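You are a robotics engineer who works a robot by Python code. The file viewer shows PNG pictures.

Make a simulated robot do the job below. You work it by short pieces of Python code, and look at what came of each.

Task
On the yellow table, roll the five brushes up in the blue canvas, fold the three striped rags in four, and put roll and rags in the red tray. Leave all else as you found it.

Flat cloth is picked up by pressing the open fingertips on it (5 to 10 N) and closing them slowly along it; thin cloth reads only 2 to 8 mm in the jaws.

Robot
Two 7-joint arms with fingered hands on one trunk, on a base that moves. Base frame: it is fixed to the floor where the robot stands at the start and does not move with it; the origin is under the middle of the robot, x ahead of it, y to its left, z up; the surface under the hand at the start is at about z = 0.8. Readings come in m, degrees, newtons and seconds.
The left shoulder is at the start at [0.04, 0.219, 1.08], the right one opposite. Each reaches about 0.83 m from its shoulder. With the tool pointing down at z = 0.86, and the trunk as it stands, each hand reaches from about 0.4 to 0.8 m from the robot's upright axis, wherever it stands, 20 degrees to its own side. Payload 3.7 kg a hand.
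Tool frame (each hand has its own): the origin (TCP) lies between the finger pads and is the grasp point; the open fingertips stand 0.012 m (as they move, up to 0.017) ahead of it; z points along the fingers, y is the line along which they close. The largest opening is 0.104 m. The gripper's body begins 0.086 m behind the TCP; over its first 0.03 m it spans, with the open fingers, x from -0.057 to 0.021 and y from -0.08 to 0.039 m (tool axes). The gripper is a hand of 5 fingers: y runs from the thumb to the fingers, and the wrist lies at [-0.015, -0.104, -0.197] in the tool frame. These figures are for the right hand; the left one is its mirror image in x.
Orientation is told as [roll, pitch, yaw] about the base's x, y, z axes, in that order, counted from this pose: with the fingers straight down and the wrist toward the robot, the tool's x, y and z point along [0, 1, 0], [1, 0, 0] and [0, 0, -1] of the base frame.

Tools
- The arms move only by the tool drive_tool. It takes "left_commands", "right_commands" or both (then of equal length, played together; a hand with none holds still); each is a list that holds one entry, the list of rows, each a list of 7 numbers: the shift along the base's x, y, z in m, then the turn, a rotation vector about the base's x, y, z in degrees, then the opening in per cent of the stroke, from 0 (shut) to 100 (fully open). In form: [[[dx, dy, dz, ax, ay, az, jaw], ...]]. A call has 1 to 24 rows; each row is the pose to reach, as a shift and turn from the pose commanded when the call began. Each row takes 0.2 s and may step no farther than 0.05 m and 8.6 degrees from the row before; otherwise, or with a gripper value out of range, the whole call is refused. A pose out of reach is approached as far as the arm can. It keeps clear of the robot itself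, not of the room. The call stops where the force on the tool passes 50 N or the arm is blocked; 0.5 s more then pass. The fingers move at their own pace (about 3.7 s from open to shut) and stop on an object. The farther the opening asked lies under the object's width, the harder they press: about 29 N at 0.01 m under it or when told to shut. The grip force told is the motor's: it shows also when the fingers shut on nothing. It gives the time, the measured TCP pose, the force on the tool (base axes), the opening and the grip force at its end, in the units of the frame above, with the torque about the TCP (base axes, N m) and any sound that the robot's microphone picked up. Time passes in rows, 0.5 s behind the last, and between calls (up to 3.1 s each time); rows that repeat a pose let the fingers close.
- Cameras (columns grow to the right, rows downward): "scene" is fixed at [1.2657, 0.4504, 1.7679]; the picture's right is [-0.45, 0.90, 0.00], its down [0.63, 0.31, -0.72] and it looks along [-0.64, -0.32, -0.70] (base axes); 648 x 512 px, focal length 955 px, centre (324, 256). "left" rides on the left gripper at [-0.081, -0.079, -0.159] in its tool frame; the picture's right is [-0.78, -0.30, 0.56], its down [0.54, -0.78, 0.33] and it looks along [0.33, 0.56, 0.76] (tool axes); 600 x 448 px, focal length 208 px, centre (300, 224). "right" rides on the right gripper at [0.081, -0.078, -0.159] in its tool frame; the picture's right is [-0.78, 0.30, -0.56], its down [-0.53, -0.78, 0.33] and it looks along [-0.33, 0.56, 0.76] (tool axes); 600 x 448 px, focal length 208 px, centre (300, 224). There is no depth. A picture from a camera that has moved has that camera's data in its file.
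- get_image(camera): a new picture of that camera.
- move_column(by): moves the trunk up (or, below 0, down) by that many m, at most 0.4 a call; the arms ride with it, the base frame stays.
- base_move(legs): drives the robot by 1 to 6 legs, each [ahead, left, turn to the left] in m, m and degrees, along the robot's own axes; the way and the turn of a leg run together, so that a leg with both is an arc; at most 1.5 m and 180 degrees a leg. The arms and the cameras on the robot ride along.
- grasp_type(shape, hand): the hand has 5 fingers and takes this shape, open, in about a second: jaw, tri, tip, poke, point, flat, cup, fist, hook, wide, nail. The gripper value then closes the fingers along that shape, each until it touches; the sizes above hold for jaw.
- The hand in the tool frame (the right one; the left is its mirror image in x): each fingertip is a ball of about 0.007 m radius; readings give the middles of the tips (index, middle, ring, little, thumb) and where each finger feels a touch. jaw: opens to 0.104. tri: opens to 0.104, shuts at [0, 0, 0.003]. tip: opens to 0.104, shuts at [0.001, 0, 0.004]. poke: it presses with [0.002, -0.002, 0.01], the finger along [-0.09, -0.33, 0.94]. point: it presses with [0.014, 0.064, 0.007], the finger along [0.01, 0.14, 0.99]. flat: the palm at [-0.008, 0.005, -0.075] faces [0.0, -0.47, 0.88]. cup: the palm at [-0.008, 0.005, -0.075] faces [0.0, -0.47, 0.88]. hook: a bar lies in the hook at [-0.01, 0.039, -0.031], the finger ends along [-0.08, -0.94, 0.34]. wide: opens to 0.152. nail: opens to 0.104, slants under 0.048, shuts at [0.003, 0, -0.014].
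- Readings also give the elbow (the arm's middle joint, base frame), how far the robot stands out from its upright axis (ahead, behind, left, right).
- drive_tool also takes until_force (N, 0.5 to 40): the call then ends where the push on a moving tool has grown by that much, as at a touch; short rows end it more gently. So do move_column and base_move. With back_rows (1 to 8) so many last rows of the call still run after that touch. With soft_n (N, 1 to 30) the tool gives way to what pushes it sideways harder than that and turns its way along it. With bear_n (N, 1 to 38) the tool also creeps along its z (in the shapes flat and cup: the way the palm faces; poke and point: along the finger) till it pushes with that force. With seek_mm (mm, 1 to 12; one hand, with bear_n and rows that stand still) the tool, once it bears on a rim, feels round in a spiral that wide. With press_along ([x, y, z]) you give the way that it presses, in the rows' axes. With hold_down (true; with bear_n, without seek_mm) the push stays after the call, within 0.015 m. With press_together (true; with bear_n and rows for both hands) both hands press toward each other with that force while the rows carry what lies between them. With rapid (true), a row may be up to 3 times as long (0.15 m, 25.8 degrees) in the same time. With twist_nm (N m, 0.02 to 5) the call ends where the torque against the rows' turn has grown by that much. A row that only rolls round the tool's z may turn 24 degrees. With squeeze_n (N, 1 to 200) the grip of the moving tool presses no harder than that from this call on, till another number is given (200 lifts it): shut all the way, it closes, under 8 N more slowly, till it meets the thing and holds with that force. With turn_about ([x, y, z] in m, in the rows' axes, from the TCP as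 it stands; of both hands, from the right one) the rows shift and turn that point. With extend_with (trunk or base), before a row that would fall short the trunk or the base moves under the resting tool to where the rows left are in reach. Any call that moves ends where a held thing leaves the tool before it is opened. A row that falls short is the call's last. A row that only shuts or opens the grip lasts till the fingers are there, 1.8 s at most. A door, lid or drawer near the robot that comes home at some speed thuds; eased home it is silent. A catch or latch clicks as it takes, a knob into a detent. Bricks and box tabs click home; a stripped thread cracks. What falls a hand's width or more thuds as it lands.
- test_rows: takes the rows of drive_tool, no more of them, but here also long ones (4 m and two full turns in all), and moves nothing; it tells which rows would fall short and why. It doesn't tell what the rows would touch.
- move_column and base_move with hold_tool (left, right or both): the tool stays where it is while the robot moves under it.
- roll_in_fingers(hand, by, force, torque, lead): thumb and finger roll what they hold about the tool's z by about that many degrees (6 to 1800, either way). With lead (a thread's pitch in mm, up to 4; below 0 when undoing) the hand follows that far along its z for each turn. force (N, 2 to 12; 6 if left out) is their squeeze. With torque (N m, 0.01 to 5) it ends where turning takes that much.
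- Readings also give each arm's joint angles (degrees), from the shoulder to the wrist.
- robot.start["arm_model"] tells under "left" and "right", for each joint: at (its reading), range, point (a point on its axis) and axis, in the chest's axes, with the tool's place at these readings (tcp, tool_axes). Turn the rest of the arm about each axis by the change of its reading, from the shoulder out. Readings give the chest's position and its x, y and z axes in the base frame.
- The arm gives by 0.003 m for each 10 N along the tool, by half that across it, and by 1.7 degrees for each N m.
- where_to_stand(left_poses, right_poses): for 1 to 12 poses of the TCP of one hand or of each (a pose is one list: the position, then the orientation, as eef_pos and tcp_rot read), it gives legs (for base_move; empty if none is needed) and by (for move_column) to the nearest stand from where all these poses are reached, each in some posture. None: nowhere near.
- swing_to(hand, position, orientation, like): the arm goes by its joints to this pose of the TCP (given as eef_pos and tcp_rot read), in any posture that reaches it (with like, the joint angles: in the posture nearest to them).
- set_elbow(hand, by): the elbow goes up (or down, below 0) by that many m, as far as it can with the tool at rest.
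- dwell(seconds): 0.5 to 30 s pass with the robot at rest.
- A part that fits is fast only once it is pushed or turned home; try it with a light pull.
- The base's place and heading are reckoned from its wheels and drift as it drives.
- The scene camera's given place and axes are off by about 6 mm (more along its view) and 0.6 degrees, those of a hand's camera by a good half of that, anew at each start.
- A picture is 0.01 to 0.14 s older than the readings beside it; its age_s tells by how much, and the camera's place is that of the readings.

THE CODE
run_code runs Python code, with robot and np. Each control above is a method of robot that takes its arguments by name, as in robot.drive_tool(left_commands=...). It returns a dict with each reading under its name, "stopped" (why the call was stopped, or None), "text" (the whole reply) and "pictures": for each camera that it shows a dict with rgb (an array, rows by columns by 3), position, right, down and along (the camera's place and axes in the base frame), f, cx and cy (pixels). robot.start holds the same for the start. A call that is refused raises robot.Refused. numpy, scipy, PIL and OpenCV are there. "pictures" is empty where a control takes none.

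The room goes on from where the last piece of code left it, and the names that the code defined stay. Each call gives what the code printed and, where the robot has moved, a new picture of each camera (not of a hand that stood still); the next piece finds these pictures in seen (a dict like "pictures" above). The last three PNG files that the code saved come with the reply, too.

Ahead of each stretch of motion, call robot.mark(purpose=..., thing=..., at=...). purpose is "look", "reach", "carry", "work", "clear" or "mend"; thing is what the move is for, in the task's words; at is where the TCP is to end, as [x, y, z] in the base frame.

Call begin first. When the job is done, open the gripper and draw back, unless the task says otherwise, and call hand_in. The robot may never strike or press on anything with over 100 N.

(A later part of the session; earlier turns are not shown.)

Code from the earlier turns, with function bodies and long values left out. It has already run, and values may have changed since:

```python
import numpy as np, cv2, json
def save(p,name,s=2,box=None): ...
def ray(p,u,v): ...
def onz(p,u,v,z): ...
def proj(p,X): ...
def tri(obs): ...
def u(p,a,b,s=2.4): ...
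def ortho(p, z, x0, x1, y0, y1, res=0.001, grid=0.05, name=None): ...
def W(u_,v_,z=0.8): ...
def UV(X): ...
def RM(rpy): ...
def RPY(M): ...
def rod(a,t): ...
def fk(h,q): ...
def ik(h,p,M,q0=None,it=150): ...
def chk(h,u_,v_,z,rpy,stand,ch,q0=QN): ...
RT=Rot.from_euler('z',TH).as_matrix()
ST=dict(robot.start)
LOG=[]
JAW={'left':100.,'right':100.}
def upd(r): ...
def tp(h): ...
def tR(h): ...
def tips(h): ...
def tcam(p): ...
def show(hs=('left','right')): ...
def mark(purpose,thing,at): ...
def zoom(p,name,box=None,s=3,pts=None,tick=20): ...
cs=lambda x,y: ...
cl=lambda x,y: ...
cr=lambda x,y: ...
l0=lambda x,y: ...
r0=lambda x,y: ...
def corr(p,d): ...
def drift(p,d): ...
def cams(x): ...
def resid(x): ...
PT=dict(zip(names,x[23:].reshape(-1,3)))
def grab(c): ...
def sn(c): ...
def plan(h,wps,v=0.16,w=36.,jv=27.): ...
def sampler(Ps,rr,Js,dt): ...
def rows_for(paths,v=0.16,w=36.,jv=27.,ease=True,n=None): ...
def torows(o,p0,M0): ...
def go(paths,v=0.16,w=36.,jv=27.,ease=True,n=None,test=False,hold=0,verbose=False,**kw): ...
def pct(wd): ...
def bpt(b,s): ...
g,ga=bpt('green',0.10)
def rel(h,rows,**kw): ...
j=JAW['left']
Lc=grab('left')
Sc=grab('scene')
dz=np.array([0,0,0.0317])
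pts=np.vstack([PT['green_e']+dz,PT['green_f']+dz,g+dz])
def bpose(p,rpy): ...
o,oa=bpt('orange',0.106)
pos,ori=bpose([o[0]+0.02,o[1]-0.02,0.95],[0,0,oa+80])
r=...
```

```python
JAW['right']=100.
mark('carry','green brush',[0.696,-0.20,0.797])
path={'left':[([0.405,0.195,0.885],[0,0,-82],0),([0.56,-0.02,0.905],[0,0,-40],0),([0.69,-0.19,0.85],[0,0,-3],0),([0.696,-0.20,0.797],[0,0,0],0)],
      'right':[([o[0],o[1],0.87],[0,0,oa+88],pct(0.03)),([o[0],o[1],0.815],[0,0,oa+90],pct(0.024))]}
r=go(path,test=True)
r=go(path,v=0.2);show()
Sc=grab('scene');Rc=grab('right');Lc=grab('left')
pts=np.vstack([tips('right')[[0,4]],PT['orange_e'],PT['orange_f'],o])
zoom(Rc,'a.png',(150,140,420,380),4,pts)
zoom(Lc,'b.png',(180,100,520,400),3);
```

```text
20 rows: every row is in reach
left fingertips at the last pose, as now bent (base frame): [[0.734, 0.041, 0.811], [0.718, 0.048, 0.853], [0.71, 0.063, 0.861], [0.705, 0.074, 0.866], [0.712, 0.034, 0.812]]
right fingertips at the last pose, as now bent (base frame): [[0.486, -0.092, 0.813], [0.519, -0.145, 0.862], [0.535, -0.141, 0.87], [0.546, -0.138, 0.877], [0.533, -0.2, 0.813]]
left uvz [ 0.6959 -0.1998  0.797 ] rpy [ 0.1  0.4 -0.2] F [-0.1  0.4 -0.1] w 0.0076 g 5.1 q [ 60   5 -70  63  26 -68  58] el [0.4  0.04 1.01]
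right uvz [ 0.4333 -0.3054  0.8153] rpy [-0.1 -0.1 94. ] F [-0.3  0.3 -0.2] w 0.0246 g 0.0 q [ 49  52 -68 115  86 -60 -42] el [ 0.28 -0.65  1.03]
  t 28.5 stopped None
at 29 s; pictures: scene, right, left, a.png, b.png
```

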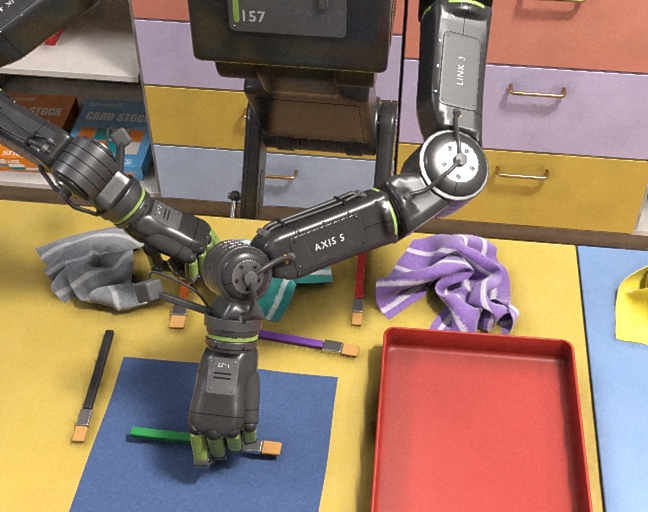

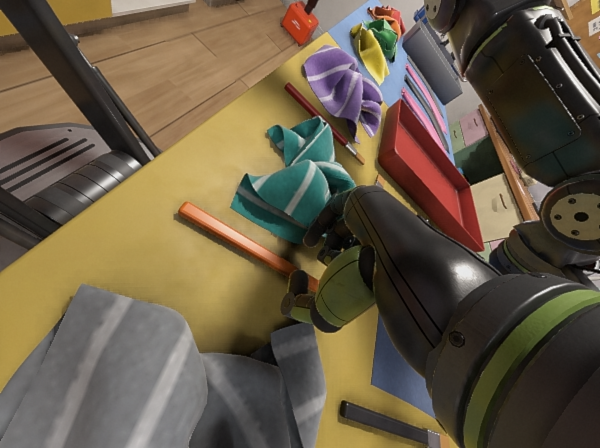

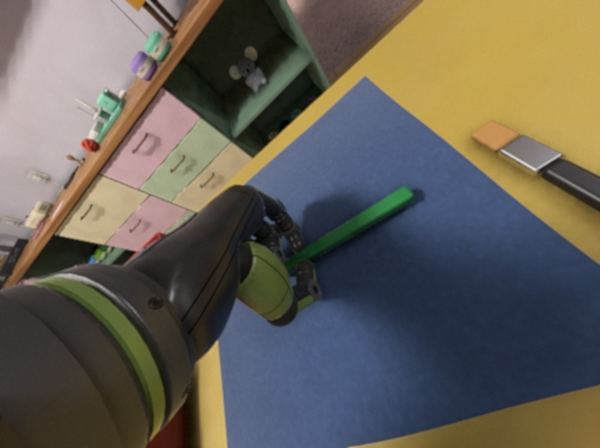

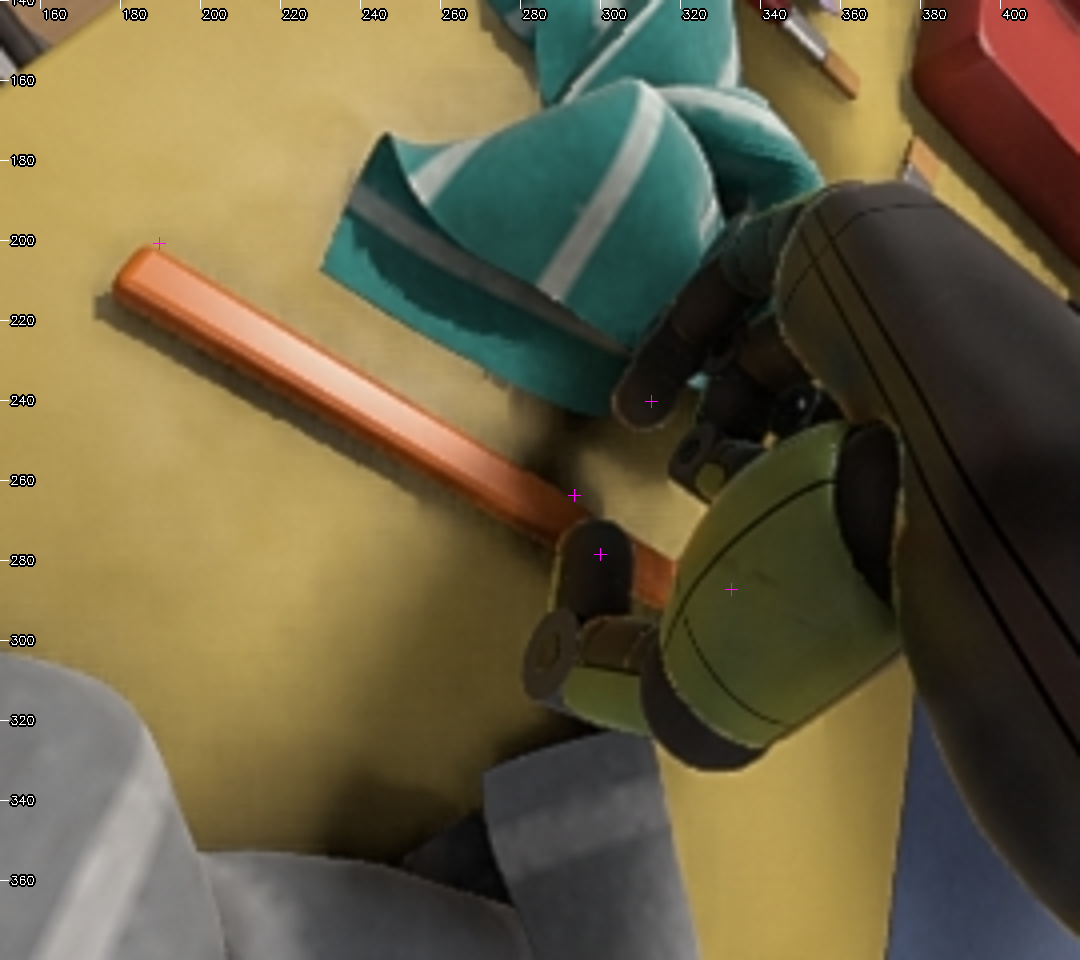

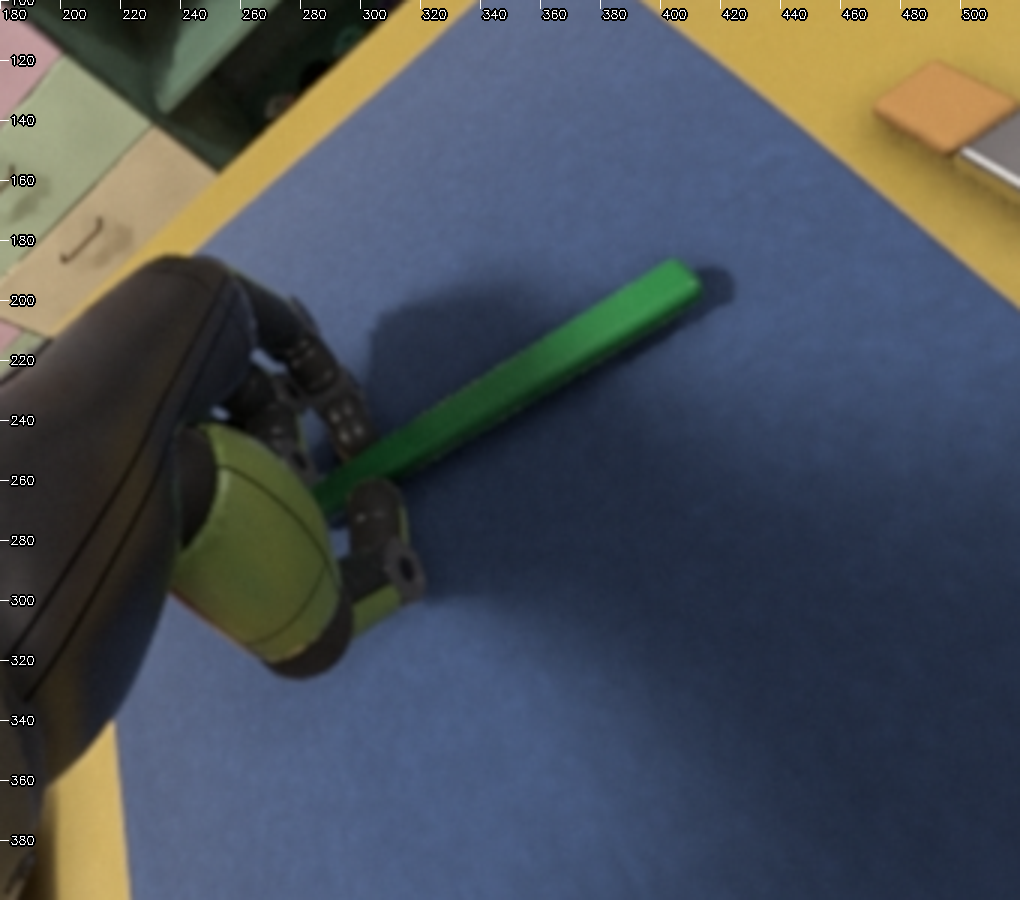

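```python
print(onz(Rc,182.5,206,0.804).round(4),onz(Rc,280,262,0.804).round(4))
def pinch_brush(h,name,dest,d=(0,0)):
    j=JAW[h];z0=tp(h)[2];a=0.7985-z0
    rows=[(d[0],d[1],a*0.6,j),(d[0],d[1],a,j)]+[(d[0],d[1],a-0.003*i,j) for i in range(1,6)]
    r=rel(h,rows,until_force=3);show(h);print(ST.get(h+'_touch'))
    if not r['stopped'] or tp(h)[2]>0.7975: return False
    r=rel(h,[(0,0,0,0)],squeeze_n=5,bear_n=3);show(h)
    if ST[h+'_width']<0.004: return False
    mark('carry',name,dest)
    r=rel(h,[(0,0,0.008*i,0) for i in range(1,4)]);show(h)
    return ST[h+'_width']>0.004
rd,ra=bpt('red',0.095)
r=rel('left',[(0,0,-0.0015,0)])
mark('clear','green brush',[0.69,-0.195,0.84])
r=rel('left',[(0,0,0,pct(0.016)),(0,0,0.001,pct(0.024)),(0,0,0.002,pct(0.024))]);show('left')
mark('reach','red brush',[rd[0],rd[1],0.793])
path={'left':[([0.692,-0.197,0.835],[0,0,-1],None),([0.55,-0.10,0.89],[0,0,-45],None),([rd[0]+0.005,rd[1],0.86],[0,0,ra-86],None),([rd[0],rd[1],0.815],[0,0,ra-90],None)]}
r=go(path,v=0.2);show()
mark('reach','orange brush',[o[0],o[1],0.793])
ok=pinch_brush('right','orange brush',[0.68,-0.23,0.803],(0,-0.003));print(ok)
Sc=grab('scene');Rc=grab('right');Lc=grab('left')
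pts=np.vstack([tips('left')[[0,4]],PT['red_e'],PT['red_f'],rd])
zoom(Lc,'a.png',(200,140,460,380),4,pts)
zoom(Rc,'b.png',(150,140,420,380),4)
ortho(Sc,0.806,0.27,0.80,-0.5,0.05,0.0005,name='c.png');
```

```text
[ 0.3267 -0.3195  0.804 ] [ 0.4203 -0.3114  0.804 ]
left uvz [ 0.6967 -0.1999  0.7977] rpy [ 0.1  0.4 -0.2] F [0.  0.3 0. ] w 0.024 g 0.0 q [ 60   5 -70  63  26 -68  58] el [0.4  0.04 1.01]
  t 30.9 stopped None
left uvz [ 0.4073 -0.0623  0.8151] rpy [ -0.3  -0.3 -87. ] F [0.2 0.3 0.3] w 0.024 g 0.0 q [ 47  59 -70 122  82 -53 -34] el [0.26 0.29 1.04]
right uvz [ 0.433  -0.3043  0.8152] rpy [ 0.  0. 94.] F [-0.1  0.1 -0.1] w 0.0246 g 0.0 q [ 48  52 -68 114  86 -60 -42] el [ 0.28 -0.65  1.03]
  t 35.0 stopped None
right uvz [ 0.4326 -0.3074  0.7908] rpy [ 0.  -0.1 94.1] F [0.  0.1 2. ] w 0.0232 g 0.1 q [ 46  51 -69 112  85 -58 -45] el [ 0.28 -0.65  1.02]
  t 37.2 stopped stopped in row 7 (right hand): the force on the tool changed by as much as was asked; the commanded pose now lies on the row's line, as far along as the tool got
[[0.0055, 0.0147, -0.0072], None, None, None, [0.002, -0.0197, -0.0073]]
right uvz [ 0.4333 -0.3069  0.7903] rpy [ 0.  -0.1 94.1] F [0.8 0.7 3.2] w 0.0084 g 4.9 q [ 46  51 -69 112  86 -58 -46] el [ 0.28 -0.64  1.02]
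  t 38.7 stopped None
right uvz [ 0.4332 -0.308   0.8127] rpy [ 0.  -0.1 94.1] F [ 0.1  0.2 -0.2] w 0.0073 g 4.6 q [ 48  52 -68 114  87 -60 -43] el [ 0.28 -0.65  1.03]
  t 40.2 stopped None
True
at 40 s; pictures: scene, right, left, a.png, b.png, c.png
```

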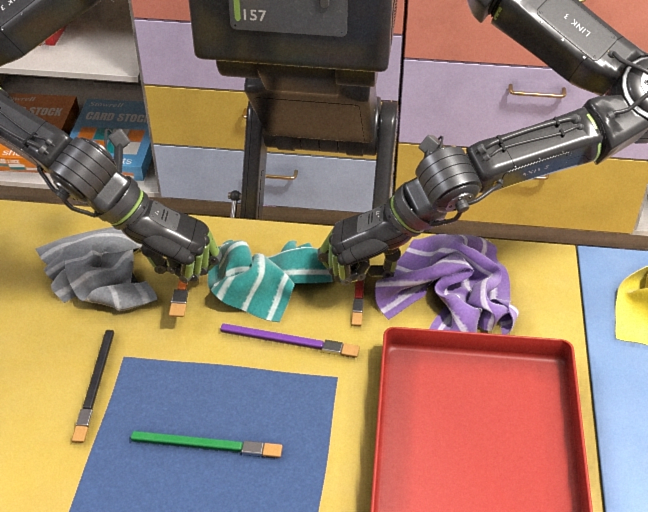

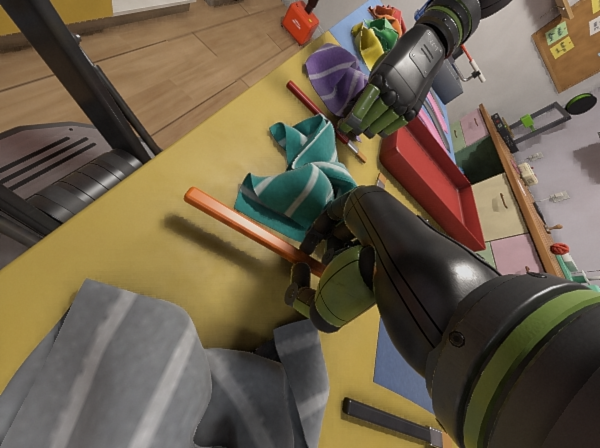

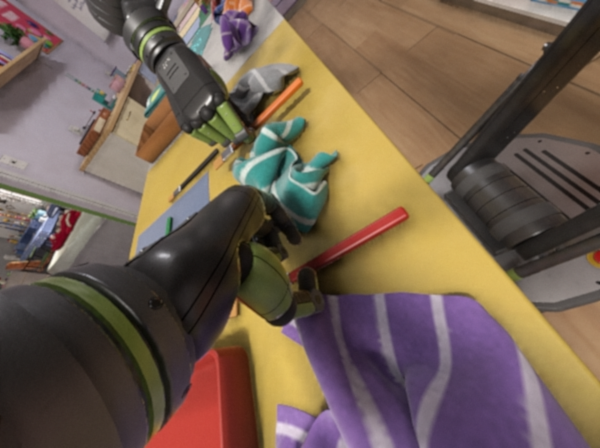

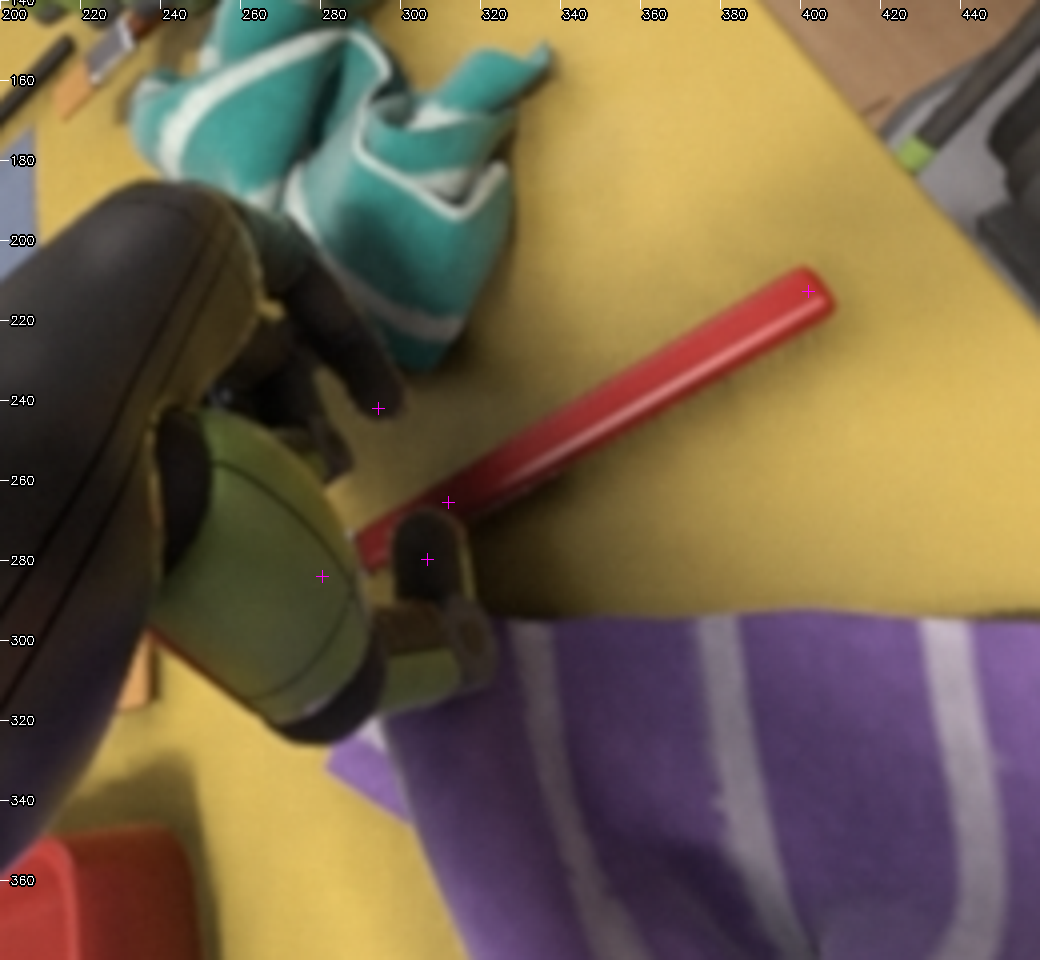

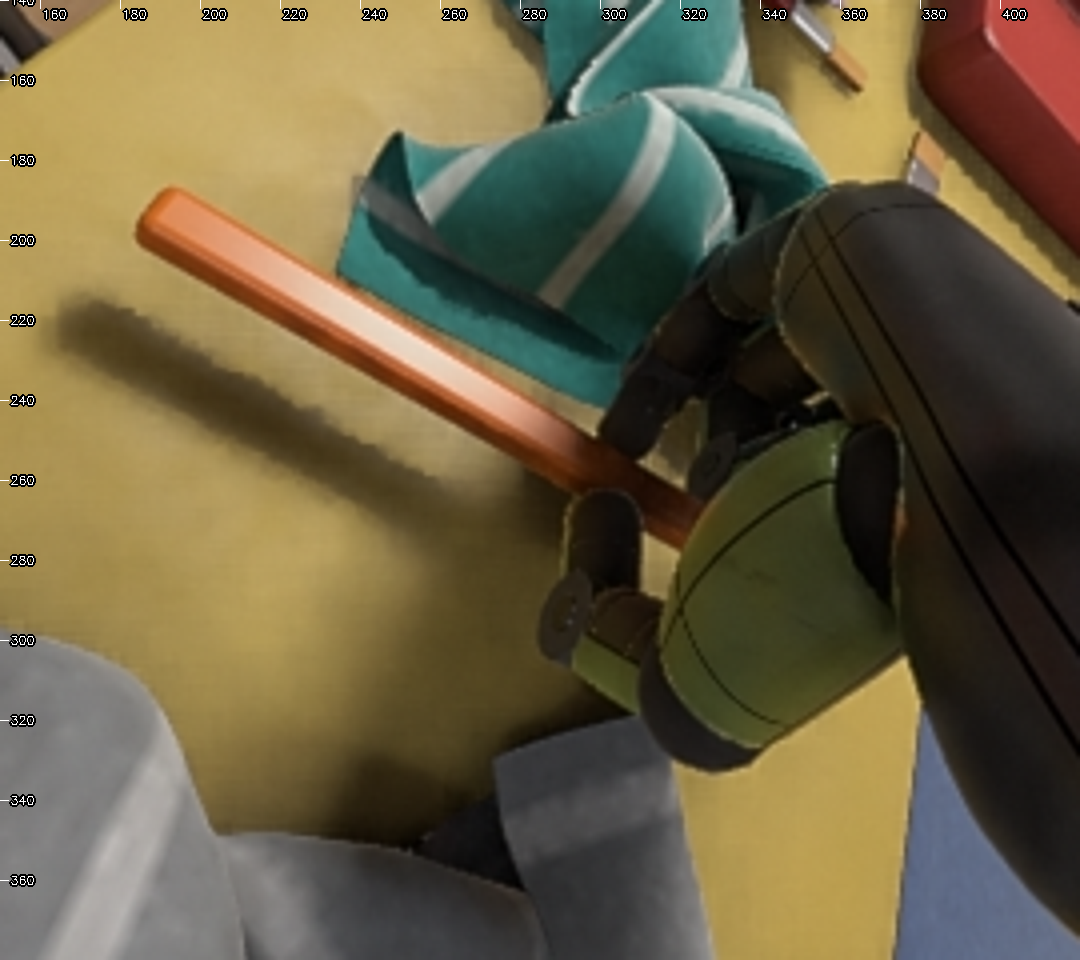

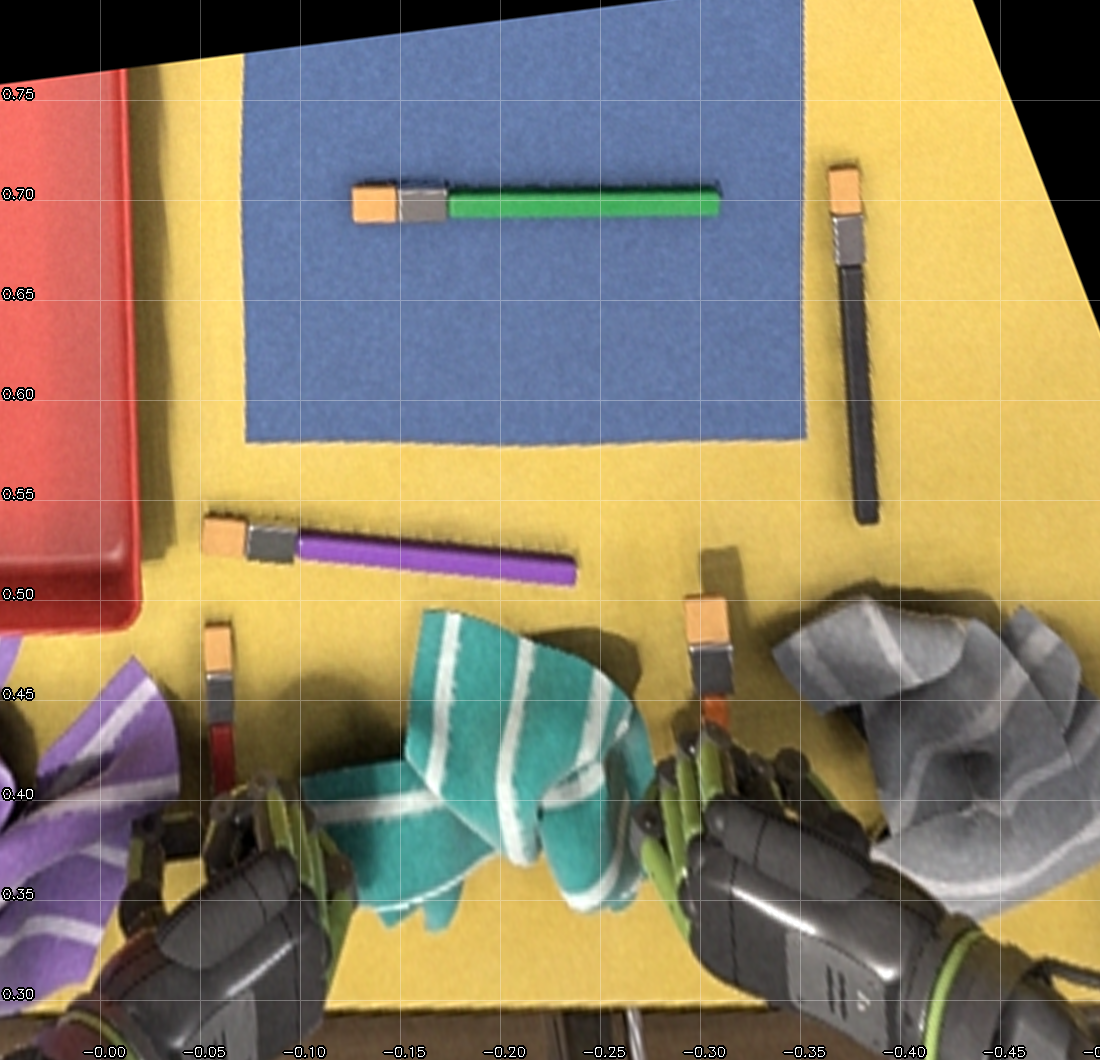

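```python
mark('reach','red brush',[rd[0]-0.008,rd[1],0.793])
ok=pinch_brush('left','red brush',[0.666,-0.212,0.803],(-0.008,-0.001));print(ok)
mark('carry','orange brush',[0.682,-0.226,0.801])
path={'right':[([0.44,-0.31,0.875],[0,0,90],0),([0.57,-0.28,0.885],[0,0,45],0),([0.677,-0.23,0.84],[0,0,3],0),([0.682,-0.226,0.803],[0,0,0],0)]}
r=go(path,v=0.2);show()
Sc=grab('scene');Rc=grab('right');Lc=grab('left')
zoom(Rc,'b.png',(120,120,420,380),4)
zoom(Lc,'a.png',(200,140,460,380),4)
ortho(Sc,0.812,0.55,0.80,-0.4,-0.05,0.0003,name='c.png',grid=0.025);
```

```text
left uvz [ 0.3991 -0.064   0.7909] rpy [ -0.2  -0.3 -87.1] F [0.4 0.6 1. ] w 0.024 g 0.0 q [ 44  58 -72 121  79 -51 -35] el [0.25 0.29 1.03]
  t 42.4 stopped stopped in row 7 (left hand): the force on the tool changed by as much as was asked; the commanded pose now lies on the row's line, as far along as the tool got
[[-0.0063, 0.0154, -0.0069], None, None, None, None]
left uvz [ 0.3992 -0.0643  0.7911] rpy [ -0.2  -0.4 -87.1] F [ 1.2 -0.5  3.2] w 0.0081 g 4.8 q [ 44  58 -72 121  79 -51 -35] el [0.25 0.29 1.03]
  t 43.9 stopped None
left uvz [ 0.3987 -0.0633  0.8144] rpy [ -0.2  -0.3 -87.1] F [-0.1  0.6 -0.1] w 0.0073 g 4.8 q [ 46  59 -70 124  81 -53 -33] el [0.25 0.29 1.04]
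  t 44.9 stopped None
True
left uvz [ 0.3989 -0.0627  0.8138] rpy [ -0.3  -0.3 -87.1] F [0.  0.4 0. ] w 0.0073 g 4.8 q [ 46  59 -70 124  80 -53 -33] el [0.25 0.29 1.04]
right uvz [ 0.6814 -0.2257  0.8035] rpy [-0.2  0.2 -0.1] F [ 0.2  0.  -0.4] w 0.0067 g 4.9 q [ 57  13 -68  74  25 -72  58] el [ 0.39 -0.47  1.  ]
  t 49.2 stopped None
at 49 s; pictures: scene, right, left, b.png, a.png, c.png
```

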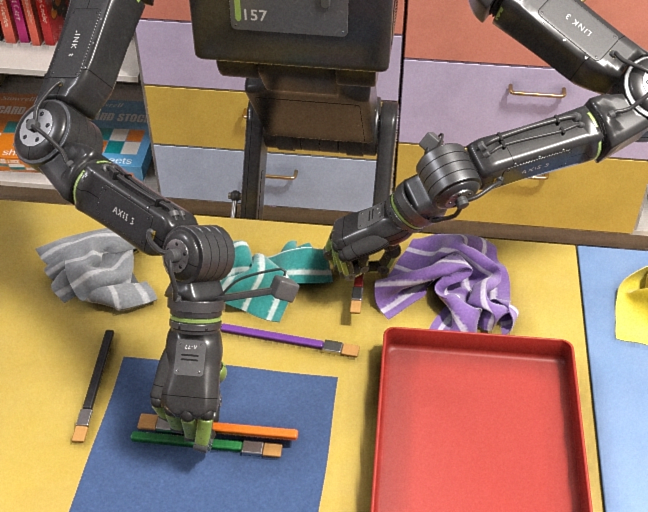

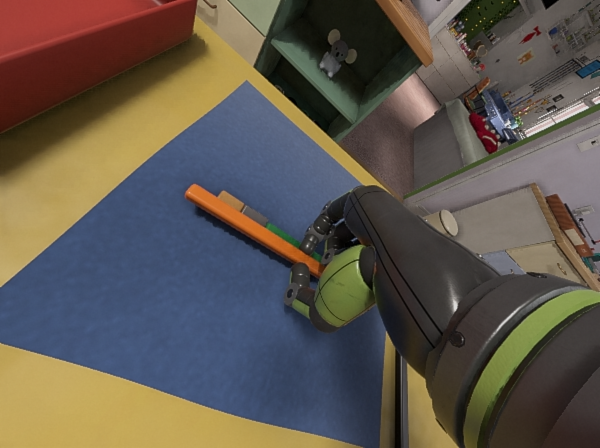

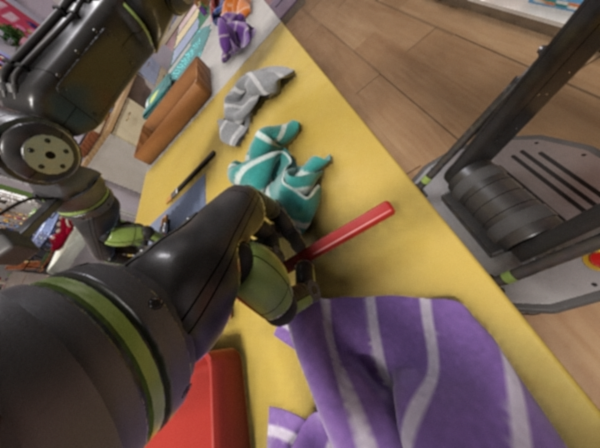

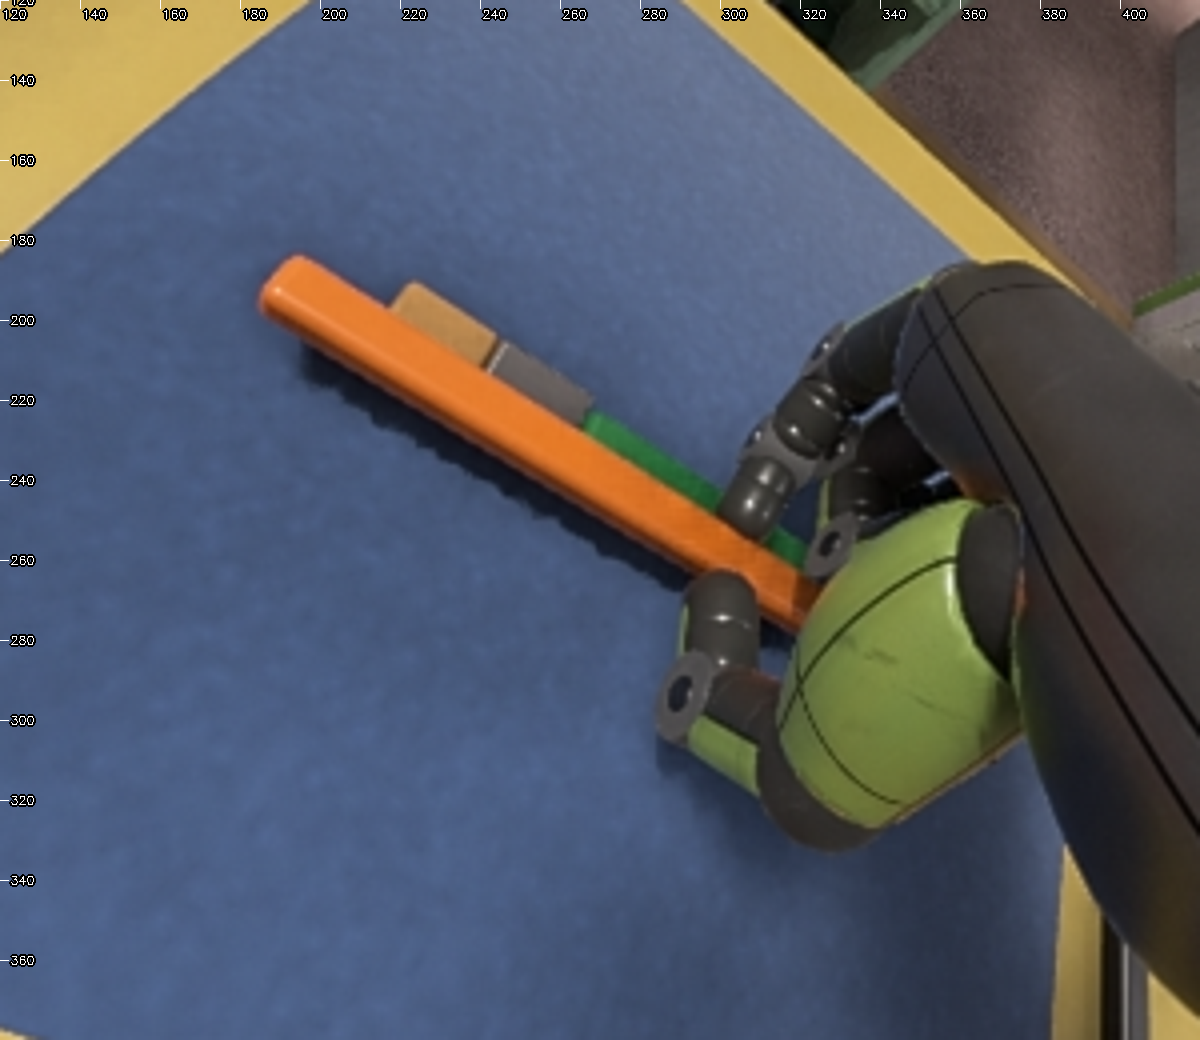

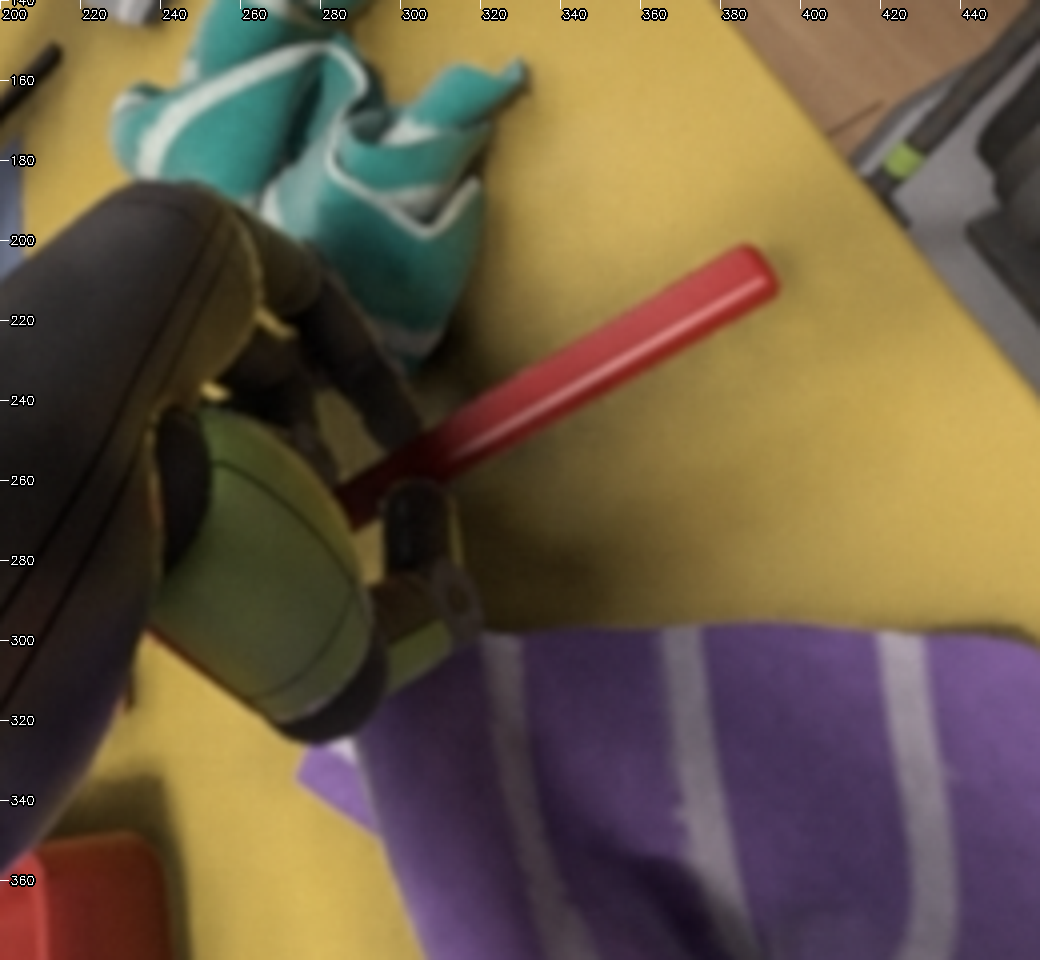

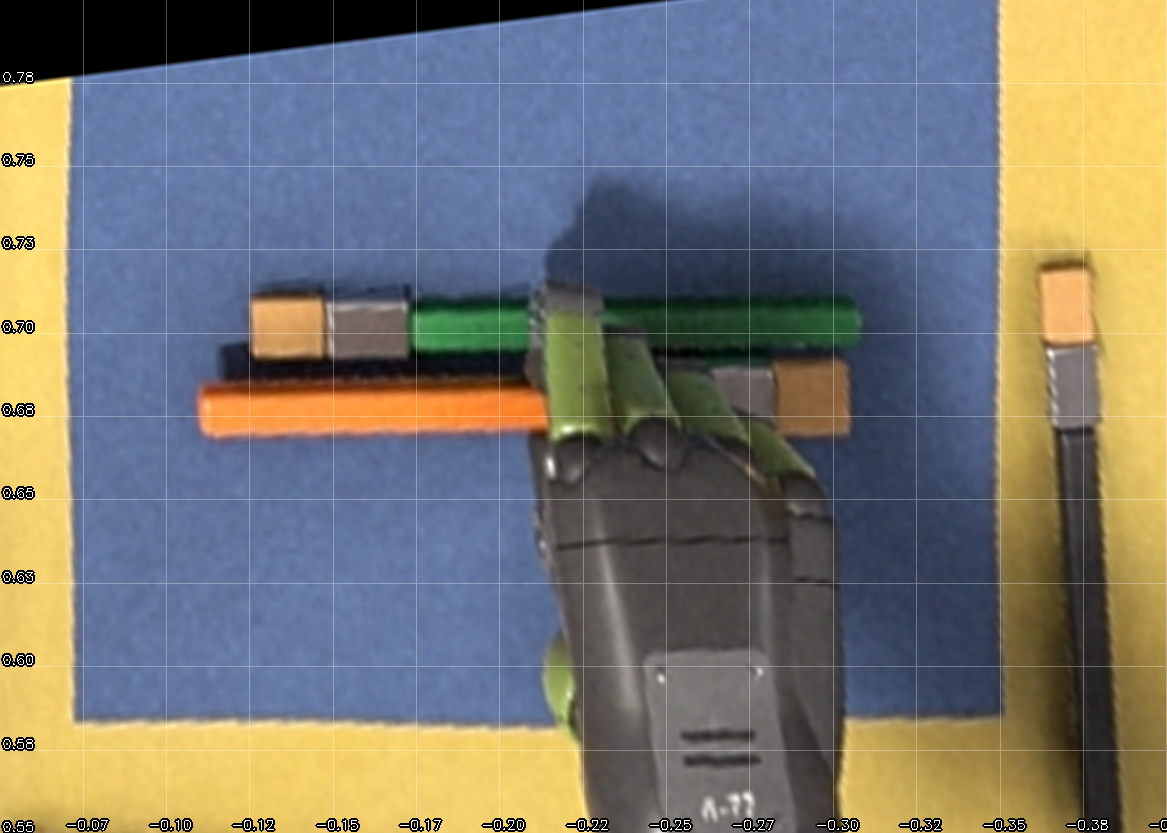

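```python
def release_brush(h,name,d=(0,0,-0.002)):
    r=rel(h,[(d[0],d[1],d[2],0)])
    p=tp(h);mark('clear',name,p+[0,0,0.04])
    r=rel(h,[(0,0,0,pct(0.016)),(0,0,0.001,pct(0.024)),(0,0,0.003,pct(0.024))]);show(h)
release_brush('right','orange brush',(0,-0.005,-0.002))
bk,ba=bpt('black',0.097);bk=bk+[0,-0.002,0]
mark('reach','black brush',[bk[0],bk[1],0.791])
path={'right':[([0.68,-0.235,0.84],[0,0,3],None),([0.655,-0.32,0.865],[0,0,50],None),([bk[0],bk[1],0.845],[0,0,ba+87],None),([bk[0],bk[1],0.815],[0,0,ba+90],None)]}
r=go(path,v=0.2);show('right')
mark('carry','red brush',[0.661,-0.205,0.802])
path={'left':[([0.405,-0.065,0.875],[0,0,-83],0),([0.55,-0.12,0.885],[0,0,-45],0),([0.656,-0.20,0.84],[0,0,-3],0),([0.661,-0.205,0.803],[0,0,0],0)]}
r=go(path,test=True)
Sc=grab('scene');Rc=grab('right')
pts=np.vstack([tips('right')[[0,4]],PT['black_e'],PT['black_f'],bk])
zoom(Rc,'b.png',(120,120,420,380),4,pts)
ortho(Sc,0.808,0.55,0.80,-0.4,-0.05,0.0003,name='c.png',grid=0.025);
```

```text
right uvz [ 0.6825 -0.2312  0.8044] rpy [-0.2  0.2 -0.1] F [-0.3  0.  -0.4] w 0.0227 g 0.0 q [ 57  14 -68  74  25 -72  58] el [ 0.39 -0.47  1.  ]
  t 51.5 stopped None
right uvz [ 0.634  -0.3804  0.8152] rpy [ 0.2  0.  94.3] F [-0.1  0.   0. ] w 0.0227 g 0.0 q [ 61  31 -59  55  98 -80 -80] el [ 0.37 -0.56  1.04]
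  t 55.0 stopped None
16 rows: every row is in reach
left fingertips at the last pose, as now bent (base frame): [[0.702, 0.024, 0.816], [0.687, 0.032, 0.86], [0.679, 0.047, 0.867], [0.674, 0.058, 0.872], [0.68, 0.017, 0.818]]
at 55 s; pictures: scene, right, b.png, c.png
```

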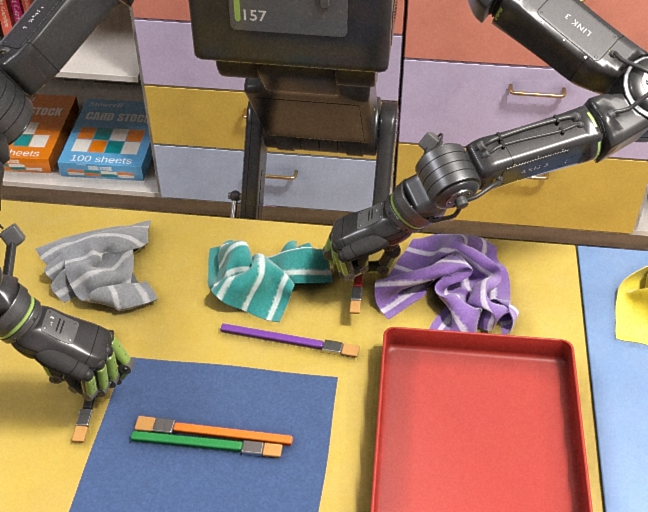

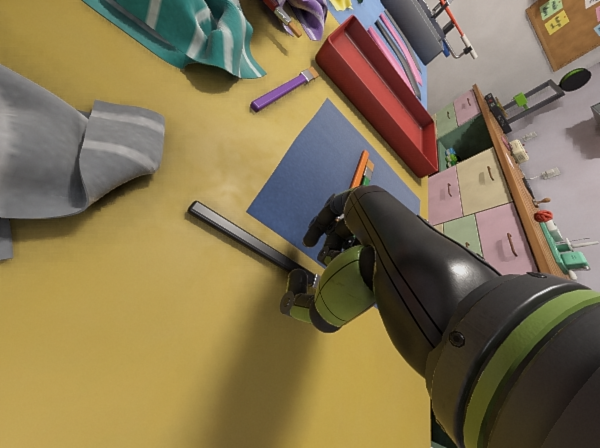

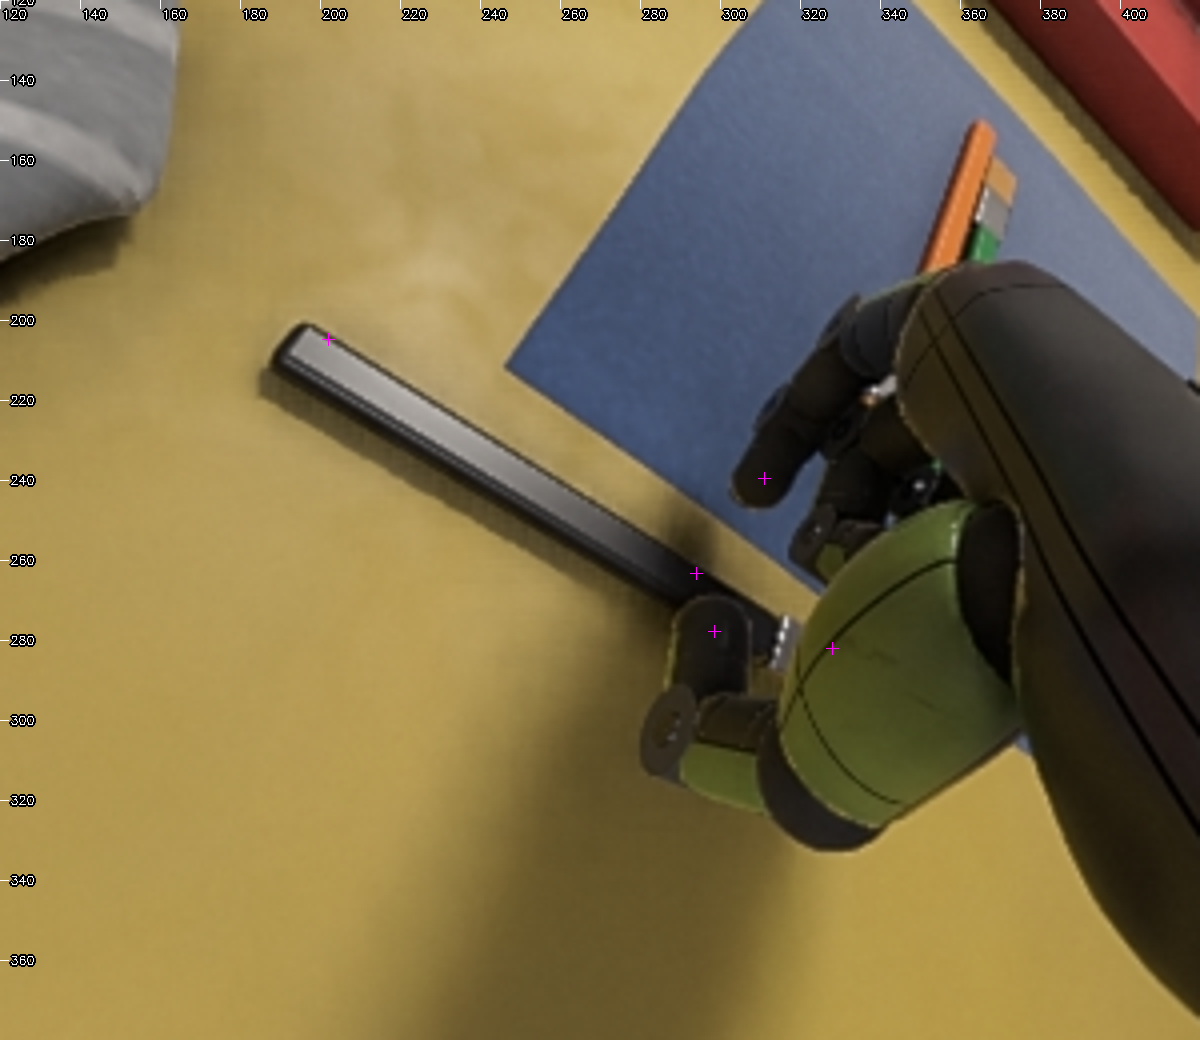

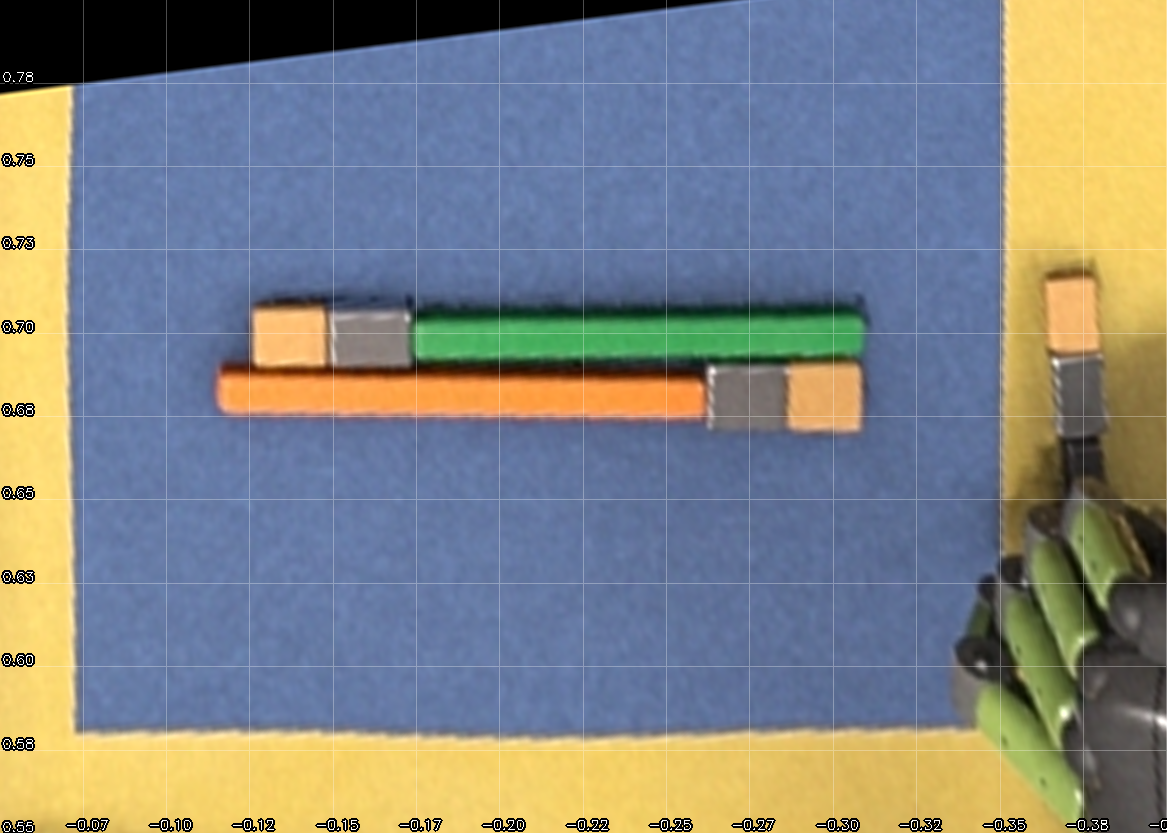

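```python
mark('carry','red brush',[0.6595,-0.205,0.802])
path={'left':[([0.405,-0.065,0.875],[0,0,-83],0),([0.55,-0.12,0.885],[0,0,-45],0),([0.655,-0.20,0.84],[0,0,-3],0),([0.6595,-0.205,0.8035],[0,0,-0.5],0)]}
r=go(path,v=0.2);show('left')
release_brush('left','red brush',(0,0,-0.0015))
pu,pa=bpt('purple',0.103);print(pu,pa)
mark('reach','purple brush',[pu[0]-0.003,pu[1]+0.003,0.792])
path={'left':[([0.652,-0.20,0.84],[0,0,-1],None),([0.54,-0.14,0.85],[0,0,pa-90],None),([pu[0]-0.002,pu[1]+0.003,0.815],[0,0,pa-90],None)]}
r=go(path,v=0.2);show('left')
mark('reach','black brush',[bk[0],bk[1]-0.002,0.791])
ok=pinch_brush('right','black brush',[0.69,-0.226,0.803],(0,-0.002));print(ok)
Sc=grab('scene');Rc=grab('right');Lc=grab('left')
pts=np.vstack([tips('left')[[0,4]],PT['purple_e'],PT['purple_f'],pu])
zoom(Lc,'a.png',(200,140,460,380),4,pts)
zoom(Rc,'b.png',(150,140,420,380),4)
ortho(Sc,0.808,0.55,0.80,-0.4,-0.05,0.0003,name='c.png',grid=0.025);
```

```text
left uvz [ 0.6593 -0.2049  0.8038] rpy [-0.1  0.  -0.6] F [ 0.3  0.5 -0.1] w 0.0073 g 4.8 q [ 57   9 -70  75  22 -75  62] el [0.39 0.06 1.  ]
  t 59.0 stopped None
left uvz [ 0.6594 -0.2053  0.8051] rpy [-0.1  0.  -0.6] F [ 0.2  0.5 -0.1] w 0.0232 g 0.0 q [ 57   9 -70  75  22 -75  62] el [0.39 0.06 1.  ]
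  t 61.2 stopped None
[ 0.52176666 -0.13530565  0.80418909] 84.5168096656839
left uvz [ 0.5196 -0.1322  0.8155] rpy [ 0.   0.1 -5.4] F [0.1 0.2 0. ] w 0.0232 g 0.0 q [ 47  30 -72 116  20 -87  69] el [0.33 0.17 0.98]
  t 63.6 stopped None
right uvz [ 0.6339 -0.3831  0.7916] rpy [ 0.2  0.  94.2] F [-0.2  0.1  0.7] w 0.024 g 0.0 q [ 60  30 -59  52  97 -78 -83] el [ 0.37 -0.55  1.03]
  t 65.7 stopped stopped in row 6 (right hand): the force on the tool changed by as much as was asked; the commanded pose now lies on the row's line, as far along as the tool got
[[0.0059, 0.0154, -0.0066], None, None, None, [0.0032, -0.0196, -0.007]]
right uvz [ 0.6337 -0.383   0.7917] rpy [ 0.3 -0.  94.2] F [-0.9  0.2  2. ] w 0.0081 g 4.8 q [ 60  30 -59  52  98 -78 -83] el [ 0.37 -0.55  1.03]
  t 67.2 stopped None
right uvz [ 0.6336 -0.3816  0.8145] rpy [ 0.2  0.1 94.2] F [-0.1  0.1 -0.4] w 0.007 g 4.4 q [ 61  31 -58  56  97 -80 -80] el [ 0.37 -0.56  1.03]
  t 68.9 stopped None
True
at 69 s; pictures: scene, right, left, a.png, b.png, c.png
```

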